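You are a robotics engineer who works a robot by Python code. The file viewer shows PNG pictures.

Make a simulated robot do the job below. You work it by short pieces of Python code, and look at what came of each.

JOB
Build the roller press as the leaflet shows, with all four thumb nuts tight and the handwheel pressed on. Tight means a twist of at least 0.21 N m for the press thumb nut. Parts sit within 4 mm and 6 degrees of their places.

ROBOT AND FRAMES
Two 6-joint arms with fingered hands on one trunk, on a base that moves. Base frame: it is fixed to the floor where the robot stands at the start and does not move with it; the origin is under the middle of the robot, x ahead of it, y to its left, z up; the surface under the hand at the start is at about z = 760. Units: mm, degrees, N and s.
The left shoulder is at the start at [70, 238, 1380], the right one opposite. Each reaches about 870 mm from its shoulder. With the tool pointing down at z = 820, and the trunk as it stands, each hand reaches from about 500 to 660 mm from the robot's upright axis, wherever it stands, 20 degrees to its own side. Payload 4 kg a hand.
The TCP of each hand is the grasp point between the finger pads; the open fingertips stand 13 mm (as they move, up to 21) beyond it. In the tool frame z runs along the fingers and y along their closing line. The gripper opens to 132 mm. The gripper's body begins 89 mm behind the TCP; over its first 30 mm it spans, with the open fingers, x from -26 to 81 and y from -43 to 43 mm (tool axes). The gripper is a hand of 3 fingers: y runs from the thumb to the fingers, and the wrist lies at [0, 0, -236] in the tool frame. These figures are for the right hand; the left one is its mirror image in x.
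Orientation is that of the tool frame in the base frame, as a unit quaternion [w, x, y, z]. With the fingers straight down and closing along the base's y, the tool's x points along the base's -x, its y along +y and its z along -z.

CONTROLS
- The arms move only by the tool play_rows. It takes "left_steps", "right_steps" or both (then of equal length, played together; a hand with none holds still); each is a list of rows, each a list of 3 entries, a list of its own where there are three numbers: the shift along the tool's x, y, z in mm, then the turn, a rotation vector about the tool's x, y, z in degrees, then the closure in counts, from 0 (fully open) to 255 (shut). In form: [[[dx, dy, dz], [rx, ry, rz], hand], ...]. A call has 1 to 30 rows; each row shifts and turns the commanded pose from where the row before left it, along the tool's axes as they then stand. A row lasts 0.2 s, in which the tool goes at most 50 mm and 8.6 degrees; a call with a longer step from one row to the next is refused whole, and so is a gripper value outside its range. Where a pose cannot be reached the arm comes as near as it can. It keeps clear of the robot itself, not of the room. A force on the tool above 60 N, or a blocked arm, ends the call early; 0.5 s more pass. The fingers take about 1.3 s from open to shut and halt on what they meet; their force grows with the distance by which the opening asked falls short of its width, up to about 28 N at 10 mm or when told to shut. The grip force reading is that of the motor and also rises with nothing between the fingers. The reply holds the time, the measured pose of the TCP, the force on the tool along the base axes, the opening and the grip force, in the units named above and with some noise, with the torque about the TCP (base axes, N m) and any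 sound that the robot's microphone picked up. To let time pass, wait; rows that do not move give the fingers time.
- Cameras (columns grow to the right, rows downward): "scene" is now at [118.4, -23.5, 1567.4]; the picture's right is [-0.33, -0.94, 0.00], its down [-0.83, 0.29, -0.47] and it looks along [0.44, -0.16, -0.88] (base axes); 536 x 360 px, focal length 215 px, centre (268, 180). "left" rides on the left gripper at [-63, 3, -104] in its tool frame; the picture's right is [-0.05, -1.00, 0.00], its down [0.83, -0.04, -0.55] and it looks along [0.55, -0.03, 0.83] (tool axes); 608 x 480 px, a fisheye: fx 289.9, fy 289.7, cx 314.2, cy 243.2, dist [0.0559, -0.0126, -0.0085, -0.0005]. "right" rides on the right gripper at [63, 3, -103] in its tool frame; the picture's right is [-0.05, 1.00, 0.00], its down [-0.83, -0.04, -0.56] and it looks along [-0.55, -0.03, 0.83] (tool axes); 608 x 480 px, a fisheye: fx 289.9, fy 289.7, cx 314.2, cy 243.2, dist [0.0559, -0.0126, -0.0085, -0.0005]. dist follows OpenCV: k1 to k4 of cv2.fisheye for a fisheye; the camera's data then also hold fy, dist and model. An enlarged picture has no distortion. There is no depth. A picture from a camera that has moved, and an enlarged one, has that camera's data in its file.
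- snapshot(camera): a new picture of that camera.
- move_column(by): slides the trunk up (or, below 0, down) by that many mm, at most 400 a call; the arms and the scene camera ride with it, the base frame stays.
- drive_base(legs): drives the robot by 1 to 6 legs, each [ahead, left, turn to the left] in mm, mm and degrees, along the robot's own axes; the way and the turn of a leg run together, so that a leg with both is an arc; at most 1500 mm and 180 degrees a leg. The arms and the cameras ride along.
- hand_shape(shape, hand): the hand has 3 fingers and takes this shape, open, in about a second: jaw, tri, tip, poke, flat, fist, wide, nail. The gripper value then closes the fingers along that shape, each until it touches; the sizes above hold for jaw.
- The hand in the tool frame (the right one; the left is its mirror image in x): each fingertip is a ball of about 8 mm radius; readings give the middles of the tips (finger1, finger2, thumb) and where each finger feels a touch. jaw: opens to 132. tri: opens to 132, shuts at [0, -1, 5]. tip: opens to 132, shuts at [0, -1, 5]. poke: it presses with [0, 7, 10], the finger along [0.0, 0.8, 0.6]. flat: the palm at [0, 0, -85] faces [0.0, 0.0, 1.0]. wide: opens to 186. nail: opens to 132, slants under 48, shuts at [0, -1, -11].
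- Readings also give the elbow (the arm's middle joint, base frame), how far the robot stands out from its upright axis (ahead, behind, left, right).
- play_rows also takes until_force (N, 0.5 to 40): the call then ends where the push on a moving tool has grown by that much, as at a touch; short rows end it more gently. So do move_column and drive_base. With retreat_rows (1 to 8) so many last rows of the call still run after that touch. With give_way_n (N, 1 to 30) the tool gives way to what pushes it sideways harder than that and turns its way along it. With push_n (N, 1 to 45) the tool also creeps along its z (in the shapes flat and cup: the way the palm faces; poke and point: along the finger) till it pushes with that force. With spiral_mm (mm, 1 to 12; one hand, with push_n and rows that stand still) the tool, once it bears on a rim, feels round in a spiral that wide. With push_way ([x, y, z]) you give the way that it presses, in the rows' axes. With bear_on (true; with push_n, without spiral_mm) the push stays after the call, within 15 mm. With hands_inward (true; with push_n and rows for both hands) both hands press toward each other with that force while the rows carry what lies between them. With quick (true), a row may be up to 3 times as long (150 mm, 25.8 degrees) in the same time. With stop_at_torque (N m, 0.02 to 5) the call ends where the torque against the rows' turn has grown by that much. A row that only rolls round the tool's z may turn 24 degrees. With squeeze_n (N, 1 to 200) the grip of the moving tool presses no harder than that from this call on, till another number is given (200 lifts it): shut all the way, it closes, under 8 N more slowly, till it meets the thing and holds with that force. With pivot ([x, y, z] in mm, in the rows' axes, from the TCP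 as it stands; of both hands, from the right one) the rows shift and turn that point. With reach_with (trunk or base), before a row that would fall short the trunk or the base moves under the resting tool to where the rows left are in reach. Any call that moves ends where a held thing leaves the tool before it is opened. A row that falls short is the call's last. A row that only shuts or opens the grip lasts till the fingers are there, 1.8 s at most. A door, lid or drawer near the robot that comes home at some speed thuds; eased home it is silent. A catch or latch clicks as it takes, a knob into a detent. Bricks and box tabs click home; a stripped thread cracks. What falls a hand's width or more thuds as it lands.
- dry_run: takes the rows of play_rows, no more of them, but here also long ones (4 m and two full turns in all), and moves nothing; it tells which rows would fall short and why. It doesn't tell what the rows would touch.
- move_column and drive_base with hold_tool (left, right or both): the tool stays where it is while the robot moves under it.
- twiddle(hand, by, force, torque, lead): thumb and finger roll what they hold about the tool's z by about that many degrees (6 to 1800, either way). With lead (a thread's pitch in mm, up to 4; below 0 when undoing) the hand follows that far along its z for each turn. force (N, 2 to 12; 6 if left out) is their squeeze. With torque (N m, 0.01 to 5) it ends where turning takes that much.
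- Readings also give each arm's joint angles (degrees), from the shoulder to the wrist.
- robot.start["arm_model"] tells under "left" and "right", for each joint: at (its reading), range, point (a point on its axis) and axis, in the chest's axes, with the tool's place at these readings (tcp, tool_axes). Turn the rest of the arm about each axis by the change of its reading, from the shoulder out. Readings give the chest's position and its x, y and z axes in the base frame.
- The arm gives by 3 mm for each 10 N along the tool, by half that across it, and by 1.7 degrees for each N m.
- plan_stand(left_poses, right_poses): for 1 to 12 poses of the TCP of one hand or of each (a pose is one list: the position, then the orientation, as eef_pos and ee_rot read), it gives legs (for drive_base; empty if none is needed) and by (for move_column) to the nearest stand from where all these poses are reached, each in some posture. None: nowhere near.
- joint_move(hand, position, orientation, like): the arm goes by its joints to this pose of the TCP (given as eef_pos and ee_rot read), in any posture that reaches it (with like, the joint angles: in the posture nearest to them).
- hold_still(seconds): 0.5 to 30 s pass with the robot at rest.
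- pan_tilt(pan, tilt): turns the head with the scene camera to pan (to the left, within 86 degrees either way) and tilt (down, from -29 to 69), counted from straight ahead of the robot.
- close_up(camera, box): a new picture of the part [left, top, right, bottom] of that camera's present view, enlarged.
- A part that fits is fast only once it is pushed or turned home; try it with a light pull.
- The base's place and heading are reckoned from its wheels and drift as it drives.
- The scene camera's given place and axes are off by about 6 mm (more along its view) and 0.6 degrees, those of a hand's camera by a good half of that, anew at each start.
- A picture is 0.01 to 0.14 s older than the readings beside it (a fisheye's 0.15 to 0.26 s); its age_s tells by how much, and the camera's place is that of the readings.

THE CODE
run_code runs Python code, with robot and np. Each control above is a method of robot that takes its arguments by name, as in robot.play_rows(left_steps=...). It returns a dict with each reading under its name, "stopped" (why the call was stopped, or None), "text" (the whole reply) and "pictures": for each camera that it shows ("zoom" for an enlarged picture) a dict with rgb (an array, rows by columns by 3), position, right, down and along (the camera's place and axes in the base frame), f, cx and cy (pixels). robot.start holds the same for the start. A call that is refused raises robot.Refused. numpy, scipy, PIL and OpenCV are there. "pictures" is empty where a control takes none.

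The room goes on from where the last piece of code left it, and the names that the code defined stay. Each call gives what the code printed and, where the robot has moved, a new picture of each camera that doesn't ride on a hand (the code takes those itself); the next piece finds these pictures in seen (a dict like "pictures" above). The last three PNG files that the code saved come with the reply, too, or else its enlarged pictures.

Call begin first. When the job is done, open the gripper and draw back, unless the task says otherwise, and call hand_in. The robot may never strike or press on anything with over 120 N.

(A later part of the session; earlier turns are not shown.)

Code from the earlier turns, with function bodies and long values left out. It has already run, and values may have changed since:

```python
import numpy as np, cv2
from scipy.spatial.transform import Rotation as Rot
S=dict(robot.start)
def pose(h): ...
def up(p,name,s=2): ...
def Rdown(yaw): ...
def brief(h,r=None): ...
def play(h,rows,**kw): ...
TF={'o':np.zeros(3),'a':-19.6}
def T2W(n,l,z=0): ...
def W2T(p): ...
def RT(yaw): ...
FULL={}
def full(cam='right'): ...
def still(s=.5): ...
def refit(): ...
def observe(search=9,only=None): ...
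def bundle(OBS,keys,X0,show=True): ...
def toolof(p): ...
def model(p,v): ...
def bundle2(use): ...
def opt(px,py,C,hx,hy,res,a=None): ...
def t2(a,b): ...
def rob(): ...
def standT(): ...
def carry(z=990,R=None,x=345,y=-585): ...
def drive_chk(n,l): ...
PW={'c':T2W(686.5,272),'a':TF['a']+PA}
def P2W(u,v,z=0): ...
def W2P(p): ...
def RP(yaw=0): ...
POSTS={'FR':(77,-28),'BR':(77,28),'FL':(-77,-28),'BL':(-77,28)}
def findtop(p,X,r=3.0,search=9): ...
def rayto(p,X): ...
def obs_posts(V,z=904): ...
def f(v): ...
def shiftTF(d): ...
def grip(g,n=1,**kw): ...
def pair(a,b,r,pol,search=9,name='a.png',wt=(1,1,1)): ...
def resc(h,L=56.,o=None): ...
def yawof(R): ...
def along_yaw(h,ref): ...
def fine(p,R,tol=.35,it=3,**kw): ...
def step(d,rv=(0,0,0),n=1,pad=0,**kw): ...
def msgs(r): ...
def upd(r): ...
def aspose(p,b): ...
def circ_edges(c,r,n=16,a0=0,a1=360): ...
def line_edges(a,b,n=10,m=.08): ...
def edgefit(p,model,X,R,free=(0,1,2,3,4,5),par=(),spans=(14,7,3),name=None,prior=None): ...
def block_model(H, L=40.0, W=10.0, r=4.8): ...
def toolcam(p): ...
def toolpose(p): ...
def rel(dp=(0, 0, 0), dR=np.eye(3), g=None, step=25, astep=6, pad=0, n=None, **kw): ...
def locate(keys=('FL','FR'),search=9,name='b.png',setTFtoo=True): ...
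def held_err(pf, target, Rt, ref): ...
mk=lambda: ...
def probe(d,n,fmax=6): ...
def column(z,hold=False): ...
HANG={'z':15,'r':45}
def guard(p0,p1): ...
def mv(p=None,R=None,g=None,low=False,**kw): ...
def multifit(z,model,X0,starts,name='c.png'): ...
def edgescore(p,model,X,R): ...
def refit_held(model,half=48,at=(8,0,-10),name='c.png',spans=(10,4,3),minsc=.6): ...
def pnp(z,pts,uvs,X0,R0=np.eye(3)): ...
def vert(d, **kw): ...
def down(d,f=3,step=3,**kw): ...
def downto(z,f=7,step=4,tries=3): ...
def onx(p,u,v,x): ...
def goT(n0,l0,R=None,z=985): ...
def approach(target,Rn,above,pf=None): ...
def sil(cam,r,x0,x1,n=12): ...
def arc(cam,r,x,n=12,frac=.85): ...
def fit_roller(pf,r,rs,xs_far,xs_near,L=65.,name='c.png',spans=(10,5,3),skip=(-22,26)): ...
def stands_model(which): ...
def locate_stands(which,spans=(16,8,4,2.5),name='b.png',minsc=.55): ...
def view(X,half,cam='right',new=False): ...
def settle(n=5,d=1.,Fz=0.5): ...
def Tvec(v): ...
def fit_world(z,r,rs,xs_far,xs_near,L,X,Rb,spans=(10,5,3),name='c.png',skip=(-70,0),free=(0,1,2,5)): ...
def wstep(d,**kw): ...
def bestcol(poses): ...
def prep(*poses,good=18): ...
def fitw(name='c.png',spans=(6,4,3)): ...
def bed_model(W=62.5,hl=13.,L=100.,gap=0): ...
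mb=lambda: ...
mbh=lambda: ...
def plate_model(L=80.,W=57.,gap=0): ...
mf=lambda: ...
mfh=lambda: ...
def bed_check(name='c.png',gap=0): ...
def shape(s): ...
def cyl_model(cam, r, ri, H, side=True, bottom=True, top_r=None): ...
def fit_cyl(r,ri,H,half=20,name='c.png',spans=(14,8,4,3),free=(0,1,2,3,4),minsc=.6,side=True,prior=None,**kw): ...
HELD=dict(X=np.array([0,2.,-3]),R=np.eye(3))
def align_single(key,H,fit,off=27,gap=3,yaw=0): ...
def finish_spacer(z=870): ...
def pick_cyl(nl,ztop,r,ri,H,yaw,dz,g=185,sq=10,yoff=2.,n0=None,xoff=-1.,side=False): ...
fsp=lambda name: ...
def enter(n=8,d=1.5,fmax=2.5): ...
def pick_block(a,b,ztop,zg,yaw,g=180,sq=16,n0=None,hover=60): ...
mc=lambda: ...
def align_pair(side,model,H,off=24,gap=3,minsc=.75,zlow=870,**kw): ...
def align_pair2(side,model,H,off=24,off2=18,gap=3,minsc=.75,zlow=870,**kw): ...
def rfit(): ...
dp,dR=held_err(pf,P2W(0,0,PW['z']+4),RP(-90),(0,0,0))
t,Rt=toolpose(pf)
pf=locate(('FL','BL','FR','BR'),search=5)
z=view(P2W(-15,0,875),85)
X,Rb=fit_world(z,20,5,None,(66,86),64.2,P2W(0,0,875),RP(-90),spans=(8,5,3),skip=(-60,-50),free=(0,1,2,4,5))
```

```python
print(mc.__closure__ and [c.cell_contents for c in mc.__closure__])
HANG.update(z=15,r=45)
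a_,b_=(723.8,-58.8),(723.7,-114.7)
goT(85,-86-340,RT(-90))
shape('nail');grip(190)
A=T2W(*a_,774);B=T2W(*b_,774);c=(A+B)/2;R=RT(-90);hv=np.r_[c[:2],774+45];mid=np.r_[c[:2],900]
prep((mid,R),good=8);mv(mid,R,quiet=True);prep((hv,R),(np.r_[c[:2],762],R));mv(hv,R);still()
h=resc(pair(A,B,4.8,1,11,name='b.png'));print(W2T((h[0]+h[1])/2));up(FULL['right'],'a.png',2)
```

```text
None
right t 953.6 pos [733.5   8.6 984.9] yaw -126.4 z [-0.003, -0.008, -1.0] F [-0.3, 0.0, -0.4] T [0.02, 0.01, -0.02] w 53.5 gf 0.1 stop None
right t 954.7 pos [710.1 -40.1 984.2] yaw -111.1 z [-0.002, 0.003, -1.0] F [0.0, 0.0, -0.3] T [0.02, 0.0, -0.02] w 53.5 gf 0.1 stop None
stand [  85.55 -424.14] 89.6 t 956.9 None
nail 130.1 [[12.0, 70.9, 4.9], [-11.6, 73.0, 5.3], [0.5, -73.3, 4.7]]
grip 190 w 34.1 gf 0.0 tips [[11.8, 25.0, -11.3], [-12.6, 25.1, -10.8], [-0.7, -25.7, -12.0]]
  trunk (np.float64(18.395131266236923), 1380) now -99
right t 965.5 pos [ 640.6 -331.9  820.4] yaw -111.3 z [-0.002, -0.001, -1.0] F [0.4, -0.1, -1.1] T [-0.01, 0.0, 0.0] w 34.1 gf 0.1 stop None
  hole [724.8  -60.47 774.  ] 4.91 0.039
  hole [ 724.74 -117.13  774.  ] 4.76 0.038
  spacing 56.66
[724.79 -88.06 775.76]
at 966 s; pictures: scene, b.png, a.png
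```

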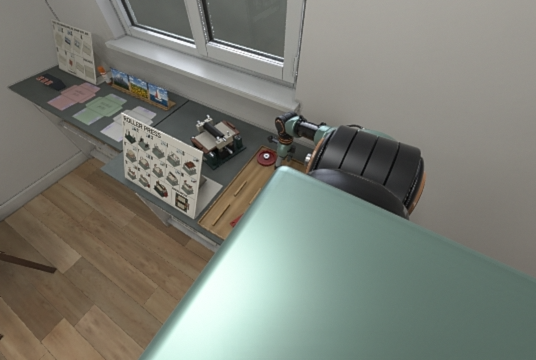

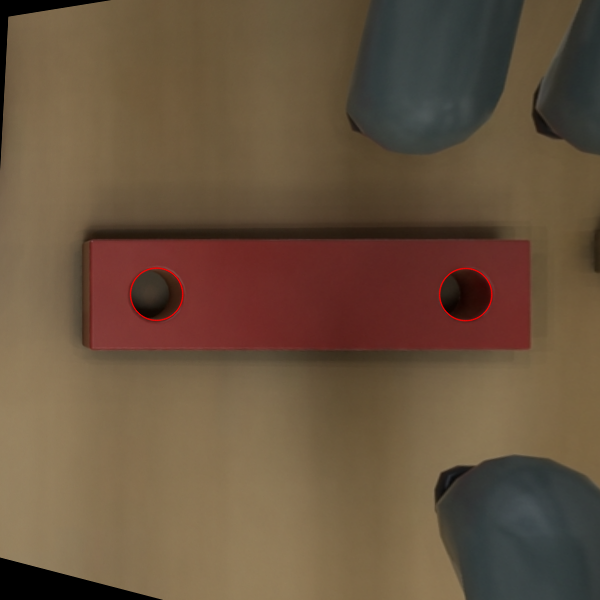

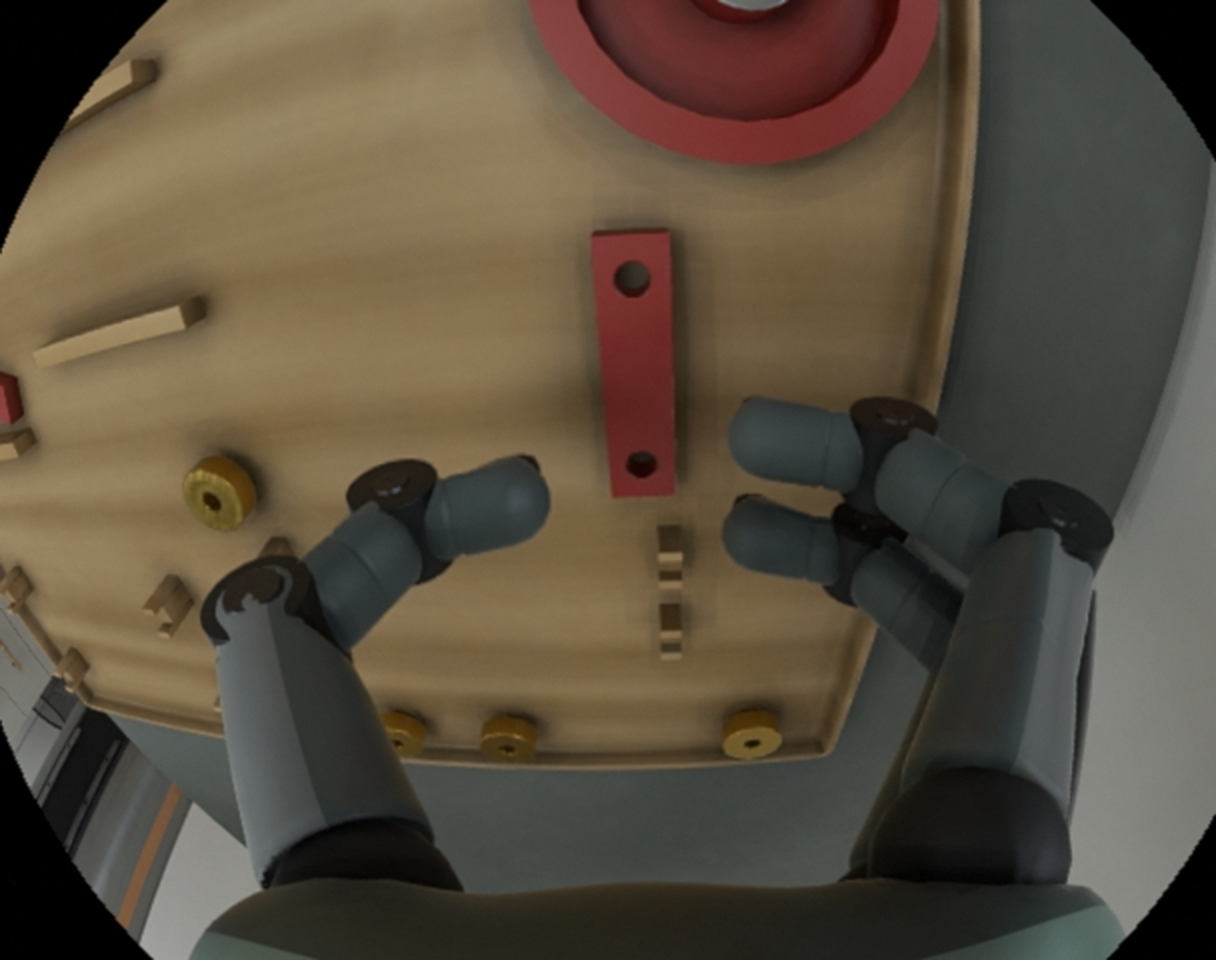

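```python
def strap_model(H=8.,L=40.,W=10.,r=4.8):
    E=circ_edges((28,0,0),r)+circ_edges((-28,0,0),r)
    for s in(-1,1):
        E+=line_edges((L,s*W,0),(22,s*W,0),8)+line_edges((-24,s*W,0),(-L,s*W,0),8)
    E+=line_edges((L,-W,0),(L,W,0))+line_edges((-L,-W,0),(-L,W,0))+line_edges((L,-W,H),(L,W,H))
    return E
ms=lambda:strap_model()
def nail_pick(c2,Rn,H,sq=8,xoff=0.,yoff=0.):
    approach(c2-Rn@[xoff,yoff,0],Rn,6);still()
    down(6+H+5,3,2);print(S.get('right_touch'))
    r=play('right',[[[0,0,0],[0,0,0],255]]*2,squeeze_n=sq,push_n=3);brief('right');print(S['right_fingertips'],S.get('right_touch'))
    vert(-24,step=8);still();brief('right');print(S['right_fingertips'],S.get('right_touch'))
c2=(h[0]+h[1])/2;shiftTF(c2-c)
Rn=Rdown(along_yaw(h,TF['a']-90))
nail_pick(c2,Rn,8)
pf=full();up(pf,'a.png',2)
```

```text
! stopped in row 10 (right hand): the force on the tool changed by as much as was asked; the commanded pose now lies on the row's line, as far along as the tool got
right t 970.1 pos [ 641.  -333.6  762.5] yaw -111.3 z [0.0, 0.0, -1.0] F [-1.7, 1.5, 0.6] T [-0.01, 0.02, 0.03] w 34.1 gf 0.2 stop stopped in row 10 (right hand): the force on the tool changed by as much as was asked; the commanded pose now lies on the row's line, as far along as the tool got
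[[12.4, 19.5, -3.7], [-11.4, 20.2, -3.4], None]
right t 971.6 pos [ 641.3 -332.6  761.9] yaw -111.3 z [0.0, 0.0, -1.0] F [0.3, 0.7, 1.3] T [0.0, -0.03, 0.01] w 17.5 gf 8.1 stop None
[[12.5, 14.7, -12.6], [-12.7, 14.8, -12.1], [-0.1, -18.6, -13.9]] [[12.7, 10.2, -8.3], [-13.0, 9.6, -9.2], [-0.2, -11.5, -12.9]]
right t 973.1 pos [ 642.7 -332.   783.9] yaw -111.3 z [-0.001, -0.003, -1.0] F [-0.3, 0.1, -1.1] T [0.01, -0.03, -0.01] w 15.8 gf 8.2 stop None
[[13.0, 14.6, -10.9], [-12.2, 14.0, -11.0], [-0.5, -18.8, -11.6]] [[12.6, 8.3, -10.6], [-10.9, 7.6, -11.2], [-0.2, -11.3, -11.4]]
at 973 s; pictures: scene, a.png
```

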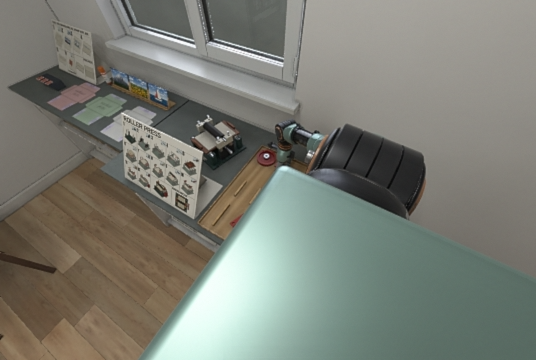

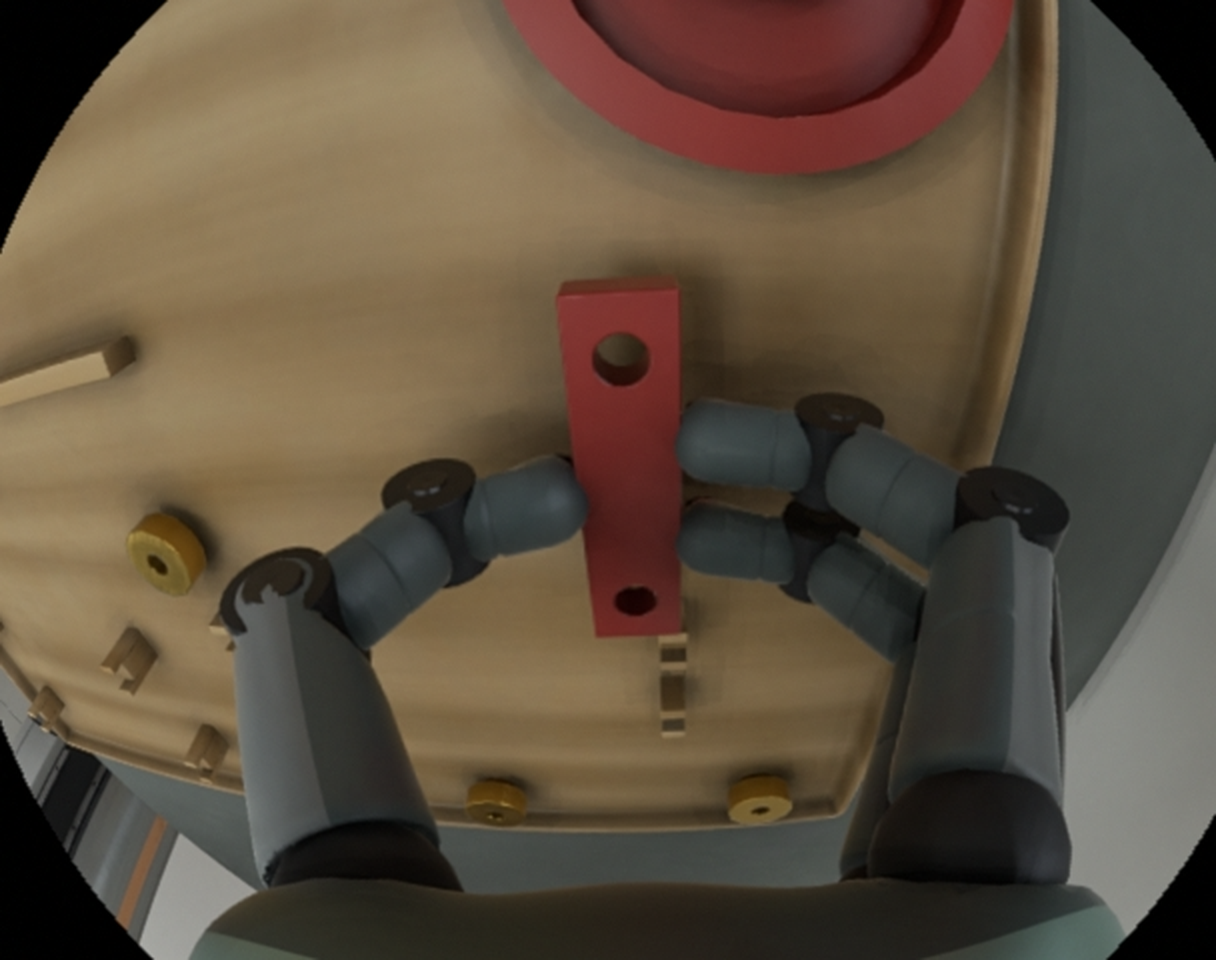

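```python
HELD.update(X=np.array([0,-1.5,-12.]),R=np.eye(3))
refit_held(ms,spans=(20,10,5,3))
vert(-50);HANG.update(z=15,r=45)
goT(95,-50,RP(0))
dp,dR=align_pair2(-1,ms,8.,zlow=885)
up(FULL['right'],'a.png',2)
```

```text
held [ -1.06  -0.96 -12.81] [0.42 0.57 0.04] 0.26 score 0.93
right t 978.7 pos [ 593.2 -310.3  984.6] yaw -36.0 z [0.004, 0.001, -1.0] F [0.7, 0.8, -1.0] T [0.0, 0.0, 0.0] w 15.7 gf 7.8 stop None
stand [ 92.44 -57.98] 89.6 t 981.6 None
  trunk (np.float64(25.99073571931653), 1460) now 16
right t 984.5 pos [761.6  47.7 936.6] yaw -36.7 z [0.008, -0.001, -1.0] F [-0.1, -0.3, -1.2] T [-0.02, 0.01, 0.02] w 15.7 gf 7.9 stop None
  press moved by [-1.2  3.4] yaw -0.11 post top z 908.8
  held [ -1.3   -0.84 -12.89] [ 0.21  0.41 -0.01] 0.5 score 0.99
  step [-4.72  7.41  9.83] turn [ 0.16  0.18 -0.11]
  press moved by [-0.08 -0.6 ] yaw -0.12 post top z 908.4
  held [ -0.69  -0.77 -13.93] [-0.05  1.14  0.11] 0.5 score 1.00
  step [-0.24  6.12  2.53] turn [ 0.51 -0.55 -0.2 ]
  press moved by [0.62 1.14] yaw 0.11 post top z 909.4
  held [ -1.36  -1.34 -12.5 ] [-2.38  0.46  0.44] 0.44 score 0.94
  step [ 0.03 17.51 -0.76] turn [ 2.27  0.57 -0.11]
at 987 s; pictures: scene, b.png, c.png, a.png
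```

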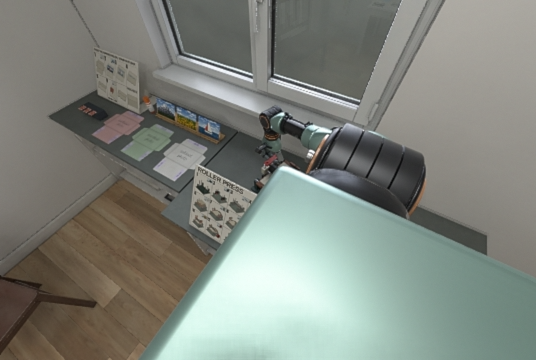

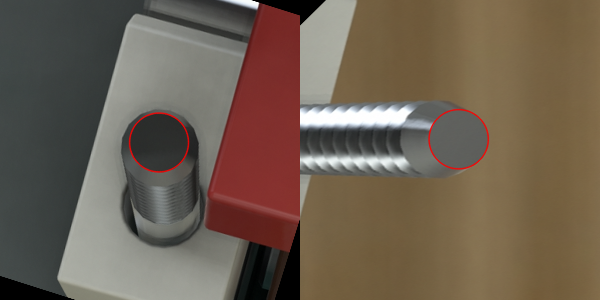

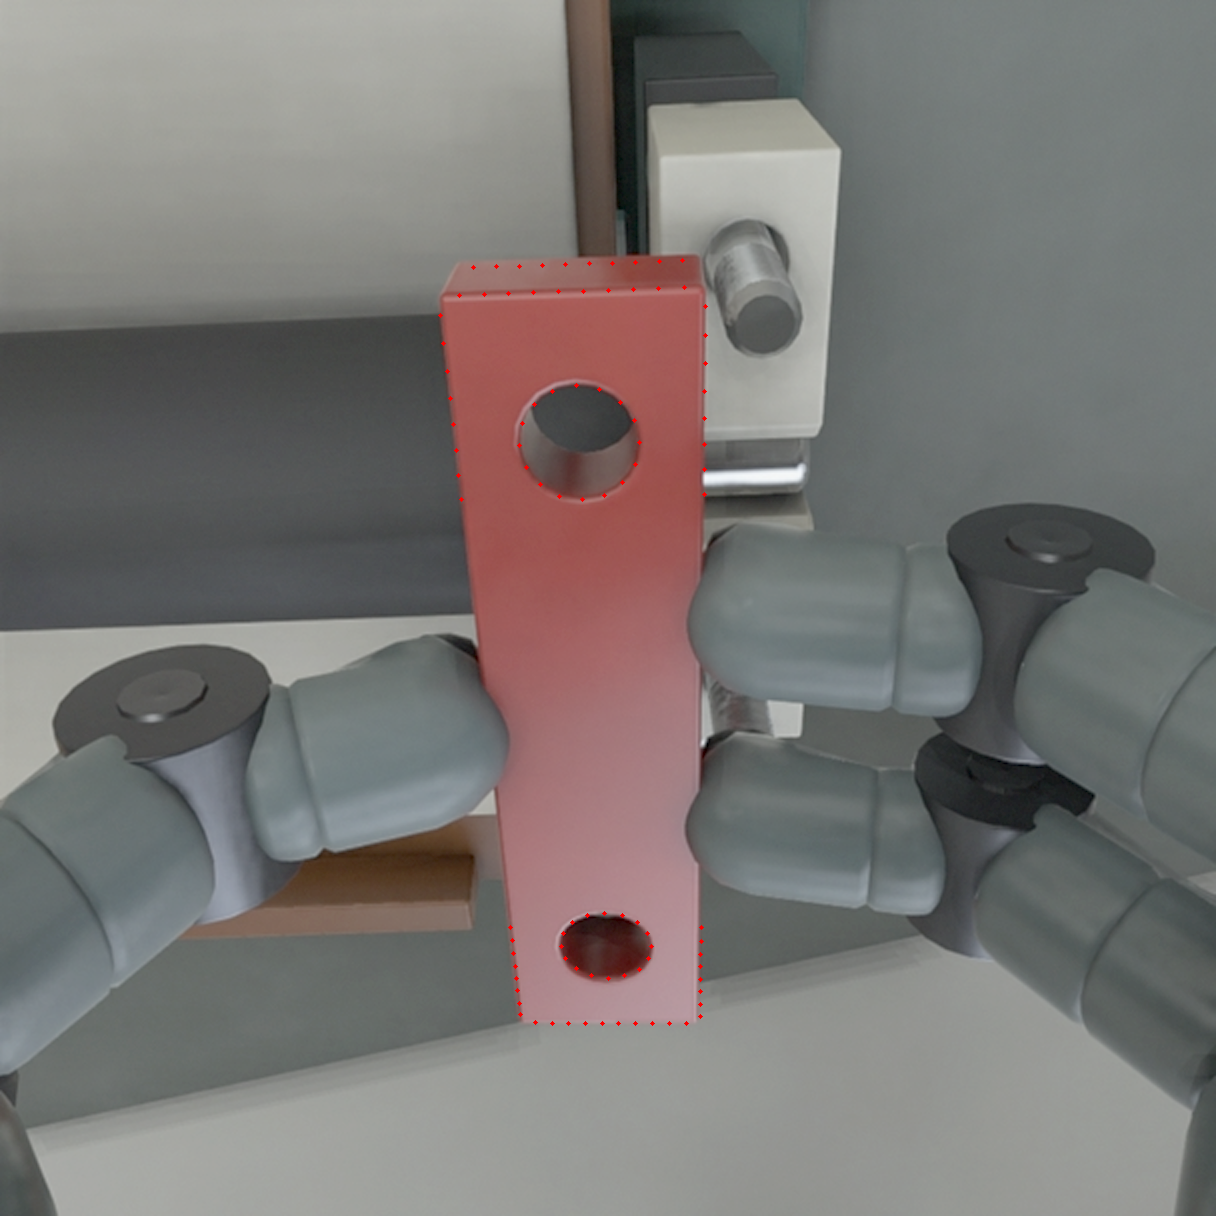

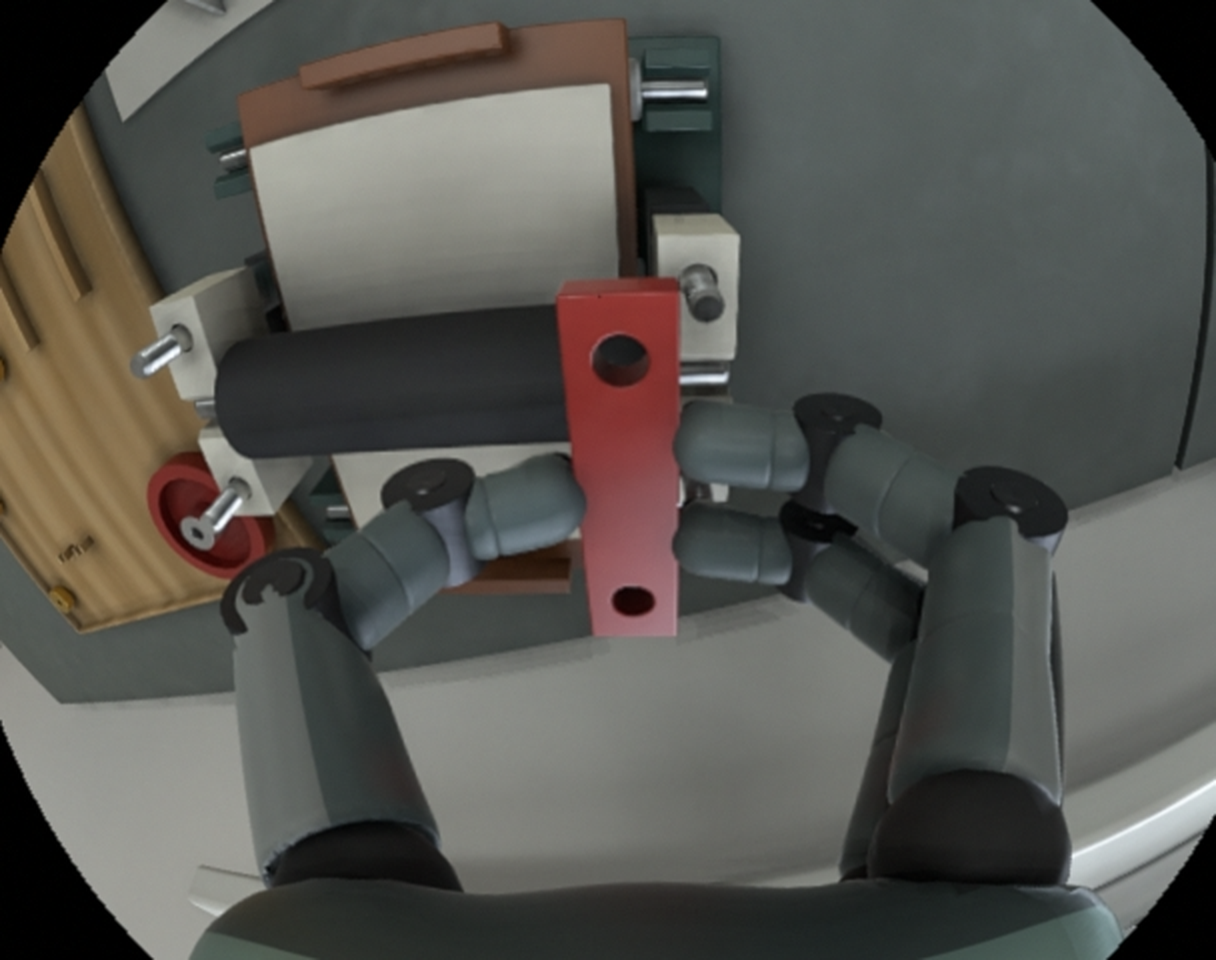

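```python
pf=FULL['right'];t,R=toolpose(pf);z=toolcam(view(t+R@np.array([8,0,-10.]),48))
X,Rb,par,e=edgefit(z,lambda H,L,W,r:strap_model(H,L,W,r),np.array([-1.2,-1,-12.8]),Rot.from_rotvec(np.radians([0,.5,0])).as_matrix(),free=(0,1,2,4,5),par=(8,40,10,4.8),spans=(8,4,3),name='c.png')
print(X,np.degrees(Rot.from_matrix(Rb).as_rotvec()),par,e)
```

```text
[ -0.14  -1.25 -14.8 ] [0.   1.76 0.56] [ 9.09 39.56  9.6   4.76] 0.24602053238192217
at 987 s; pictures: c.png
```

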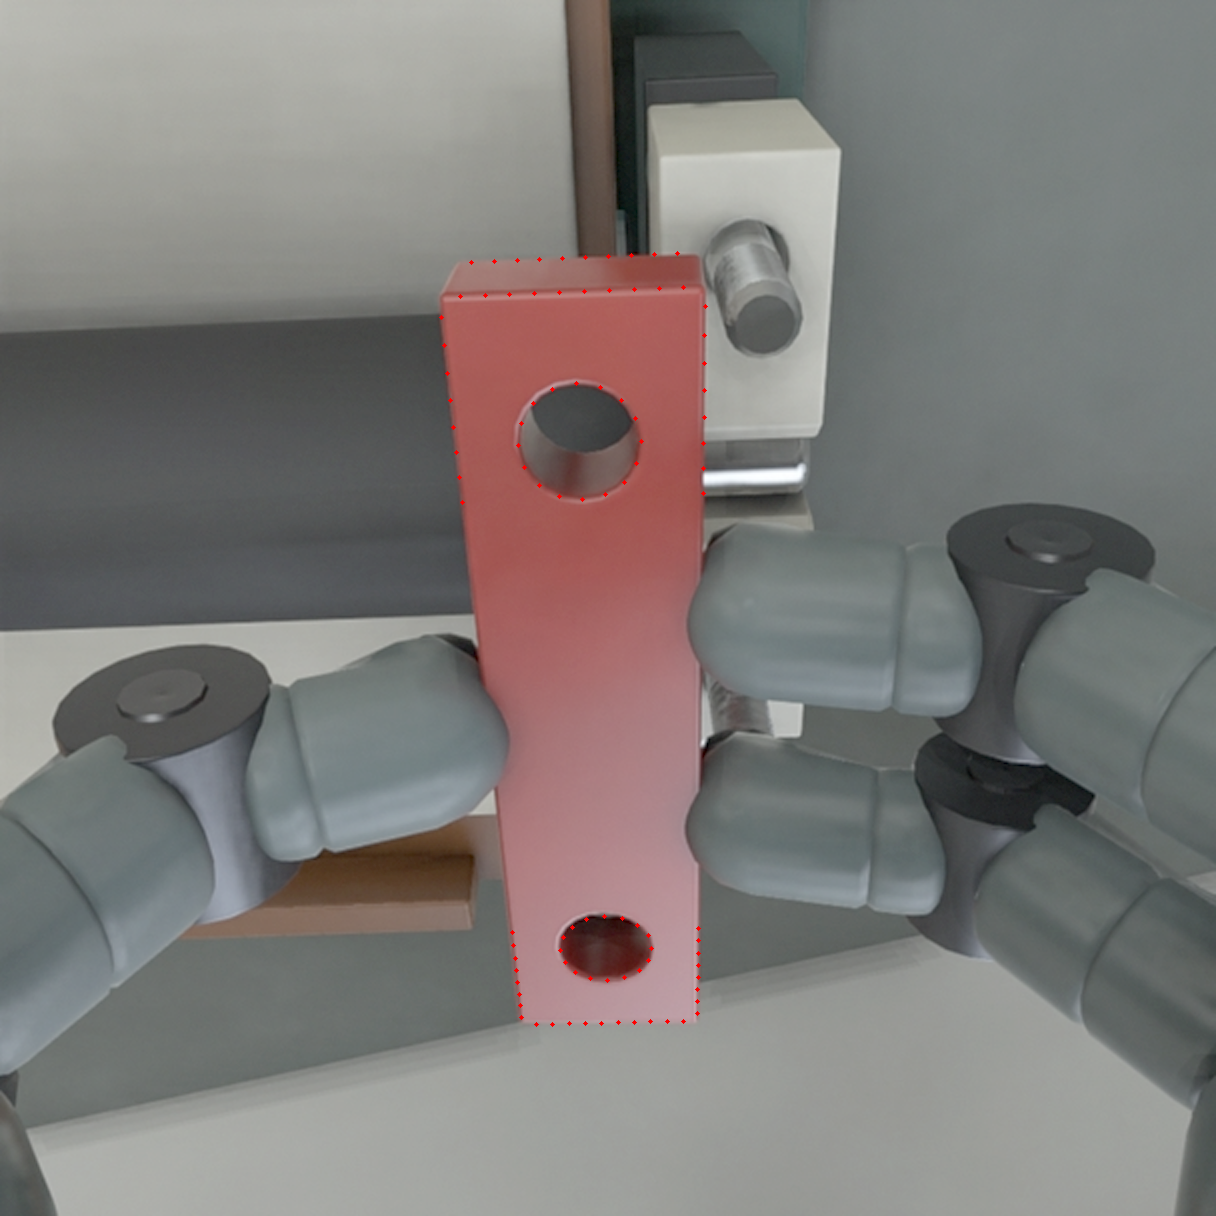

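```python
ms=lambda:strap_model(9.3,39.8,9.75,4.8)
HELD.update(X=np.array([-.6,-1.2,-13.8]),R=Rot.from_rotvec(np.radians([0,1,.45])).as_matrix())
dp,dR=held_err(pf,P2W(-77+18,0,PW['z']+4),RP(0),(0,0,9.3));rel(dp,dR,step=10);still()
def sfit(name='c.png'):
    pf=FULL['right'];t,R=toolpose(pf);z=toolcam(view(t+R@np.array([8,0,-10.]),48))
    X,Rb,par,e=edgefit(z,ms,HELD['X'],HELD['R'],free=(0,1,2,4,5),spans=(6,4,3),name=name);sc=edgescore(z,ms,X,Rb)
    print('  held',X,np.degrees(Rot.from_matrix(Rb).as_rotvec()),round(e,2),'score %.2f'%sc);HELD['X'],HELD['R']=X,Rb
pf=locate(search=4);sfit()
dp,dR=held_err(pf,P2W(-77,0,PW['z']+2.5),RP(0),(0,0,9.3));rel(dp,dR,step=9);still()
pf=full();t,R=toolpose(pf);up(view(t+R@np.array([0,0,-10.]),48),'a.png',2)
```

```text
step [-0.44 -0.08 17.05] turn [-0.1   0.02 -0.1 ]
  doubtful FL 2.92 0.23
  press moved by [ 0.1  -0.31] yaw 0.01 post top z 908.1
  held [ -0.7   -1.32 -13.78] [-0.    1.28  0.56] 0.26 score 1.00
  step [-0.22 18.33  0.77] turn [-0.04 -0.34 -0.18]
at 990 s; pictures: scene, b.png, c.png, a.png
```

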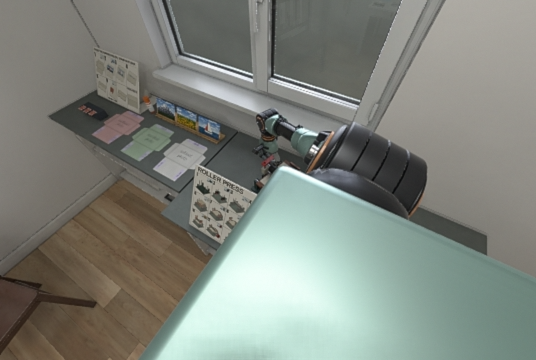

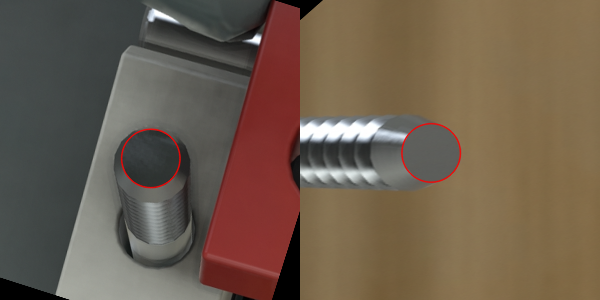

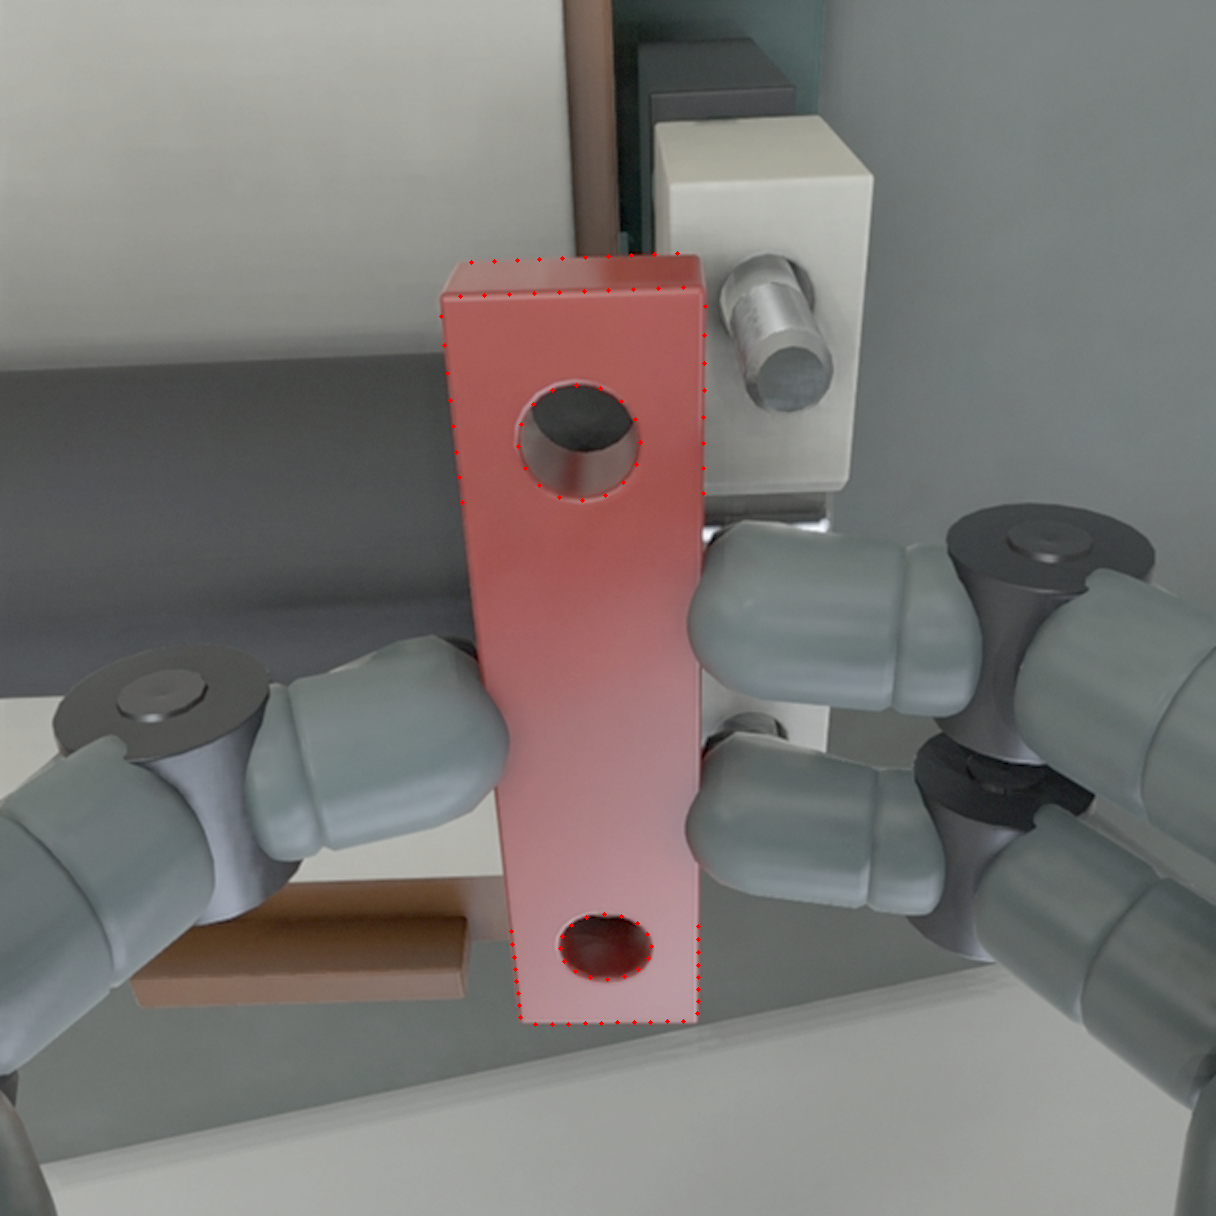

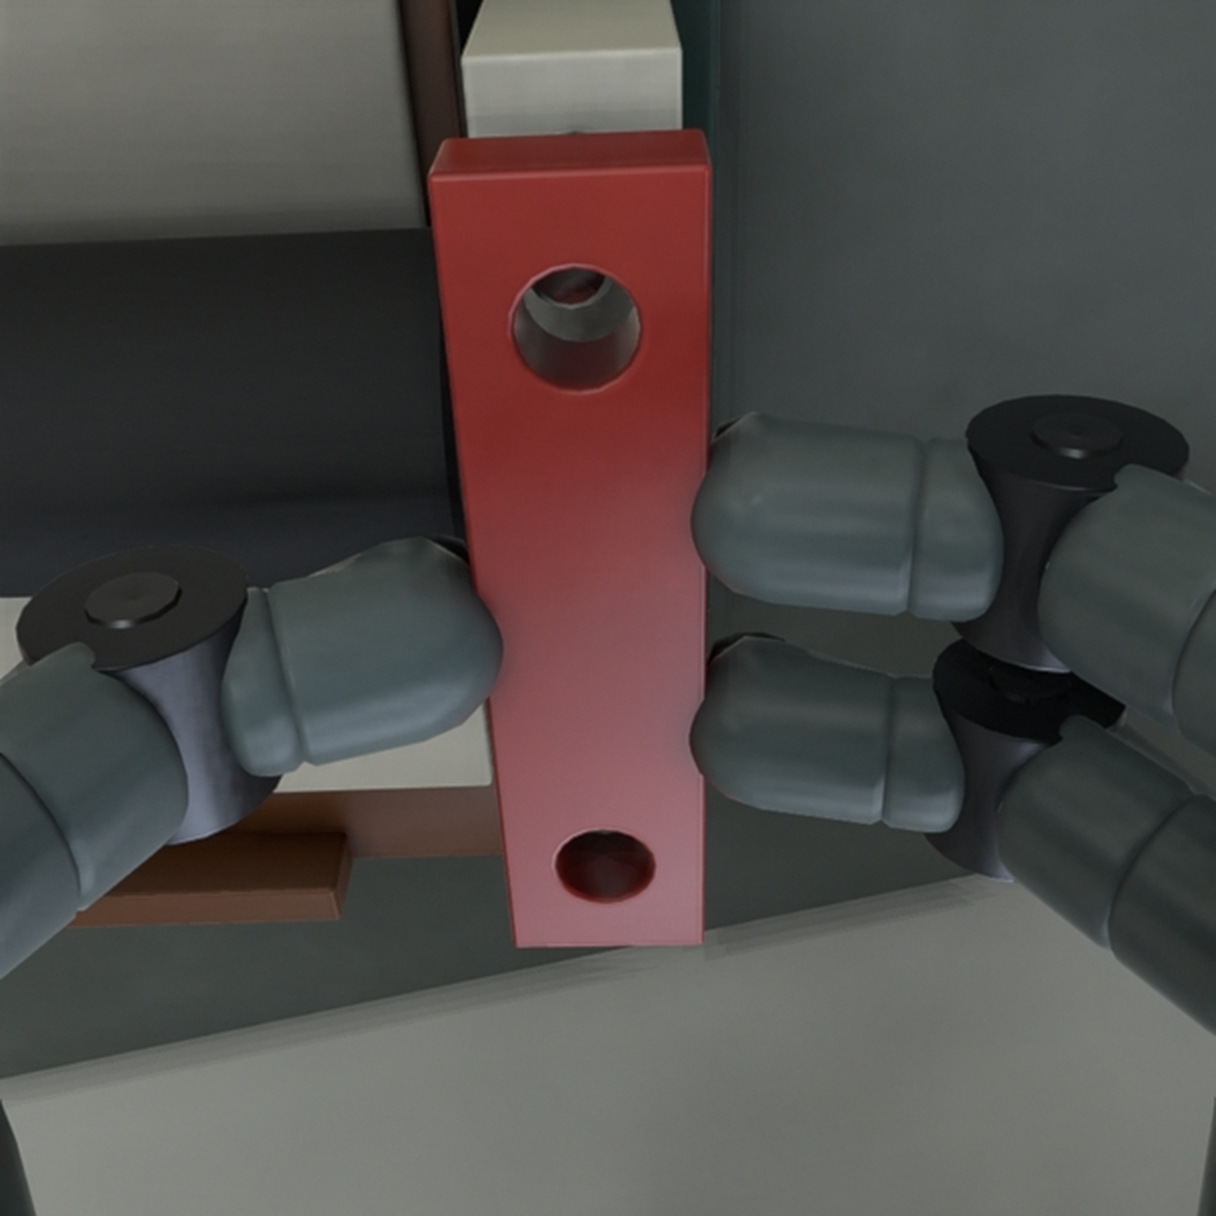

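```python
ok=enter(7,1.5,2.0);print(ok)
p,_=pose('right')
if ok and p[2]>894: down(p[2]-893.5,2,1.5)
still();print(S.get('right_touch'))
pf=full();t,R=toolpose(pf);up(view(t+R@np.array([0,0,-10.]),60),'a.png',2)
```

```text
z 904.4 [-0.11 -0.27  0.7 ]; z 903.5 [0.21 0.13 0.01]; z 901.6 [0.06 0.1  0.52]; z 900.6 [ 0.29 -0.1   0.07]; z 899.7 [0.   0.19 0.35]; z 898.6 [-0.27  0.71  0.39]; z 896.5 [-0.38 -0.22  0.41]; 
True
right t 997.7 pos [784.9  69.9 893.3] yaw -36.3 z [0.02, -0.015, -1.0] F [0.3, -0.7, -0.9] T [-0.04, 0.01, -0.01] w 14.8 gf 8.2 stop None
[[12.4, 9.3, -11.0], [-11.3, 8.3, -11.0], [-0.8, -11.5, -12.1]]
at 998 s; pictures: scene, a.png
```

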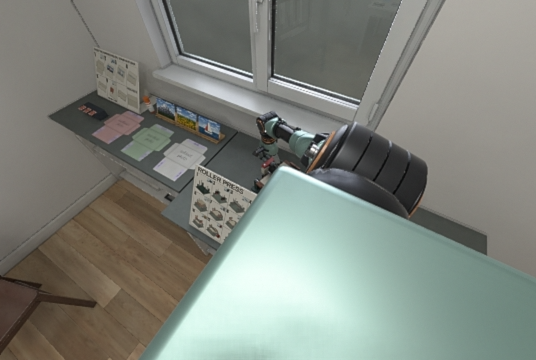

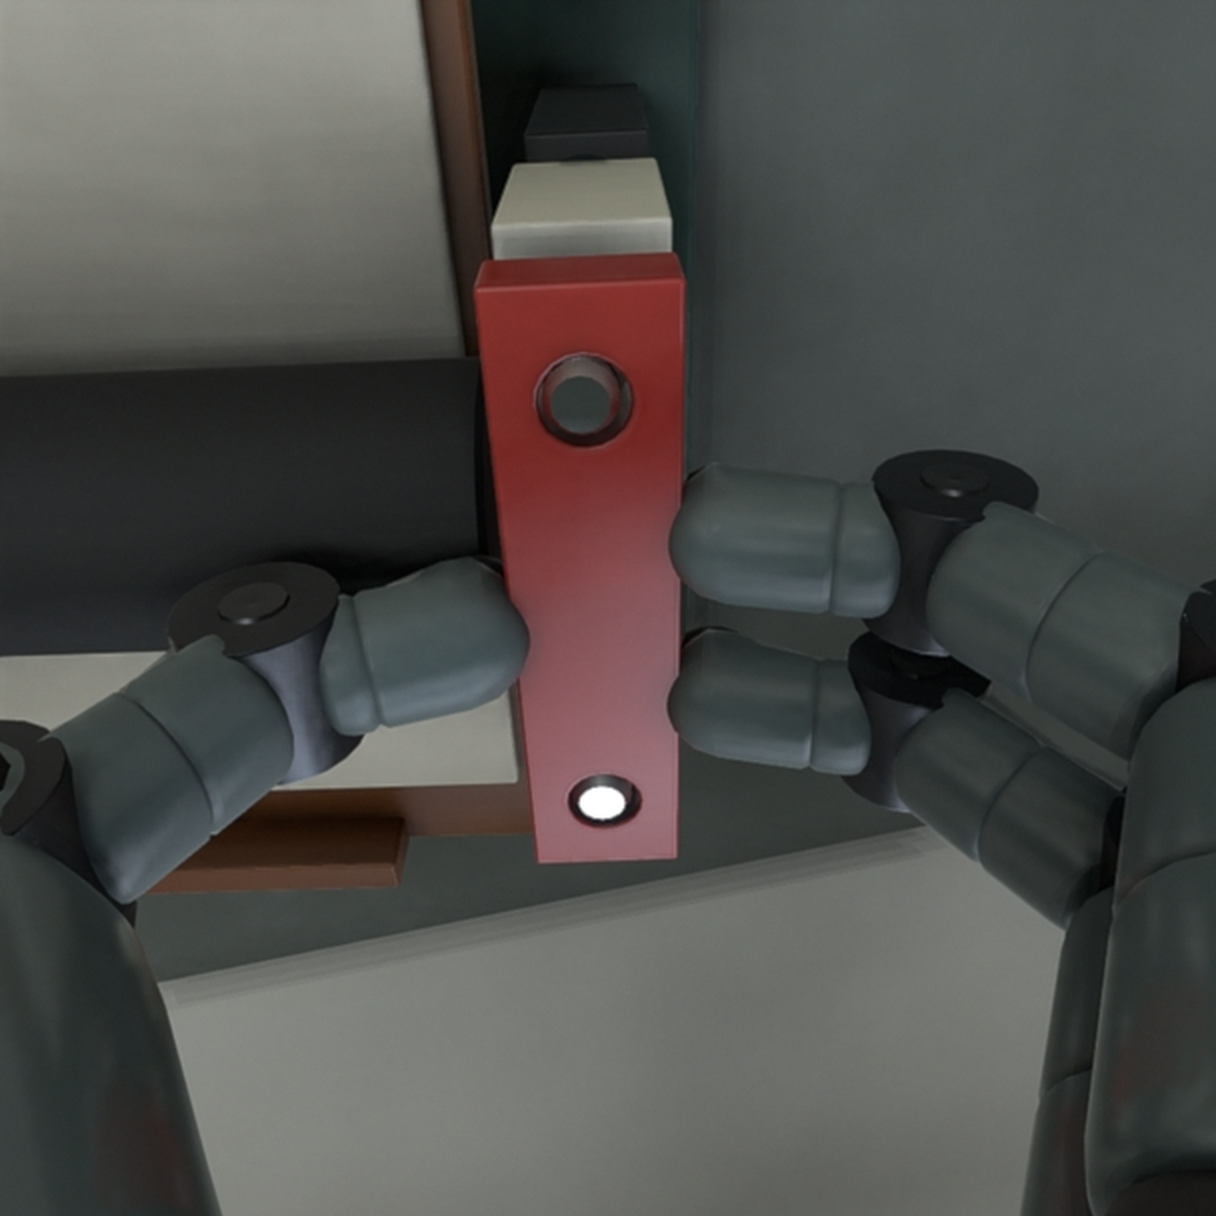

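```python
grip(205,n=2);still();vert(-45);still();pf=full();up(pf,'a.png',2)
z=view(P2W(-77,0,895),50);Xs,Rs,par,e=edgefit(z,ms,P2W(-77,0,895),RP(0),free=(0,1,2,4,5),spans=(12,6,3),name='c.png');print(W2P(Xs),np.degrees(Rot.from_matrix(RP(0).T@Rs).as_rotvec()),e)
```

```text
grip 205 w 23.3 gf 0.0 tips [[11.7, 20.9, -9.8], [-12.5, 19.5, -8.8], [0.1, -22.1, -12.5]]
[-76.63  -1.07 898.26] [0.   1.85 0.1 ] 0.26893143984950607
at 1001 s; pictures: scene, a.png, c.png
```

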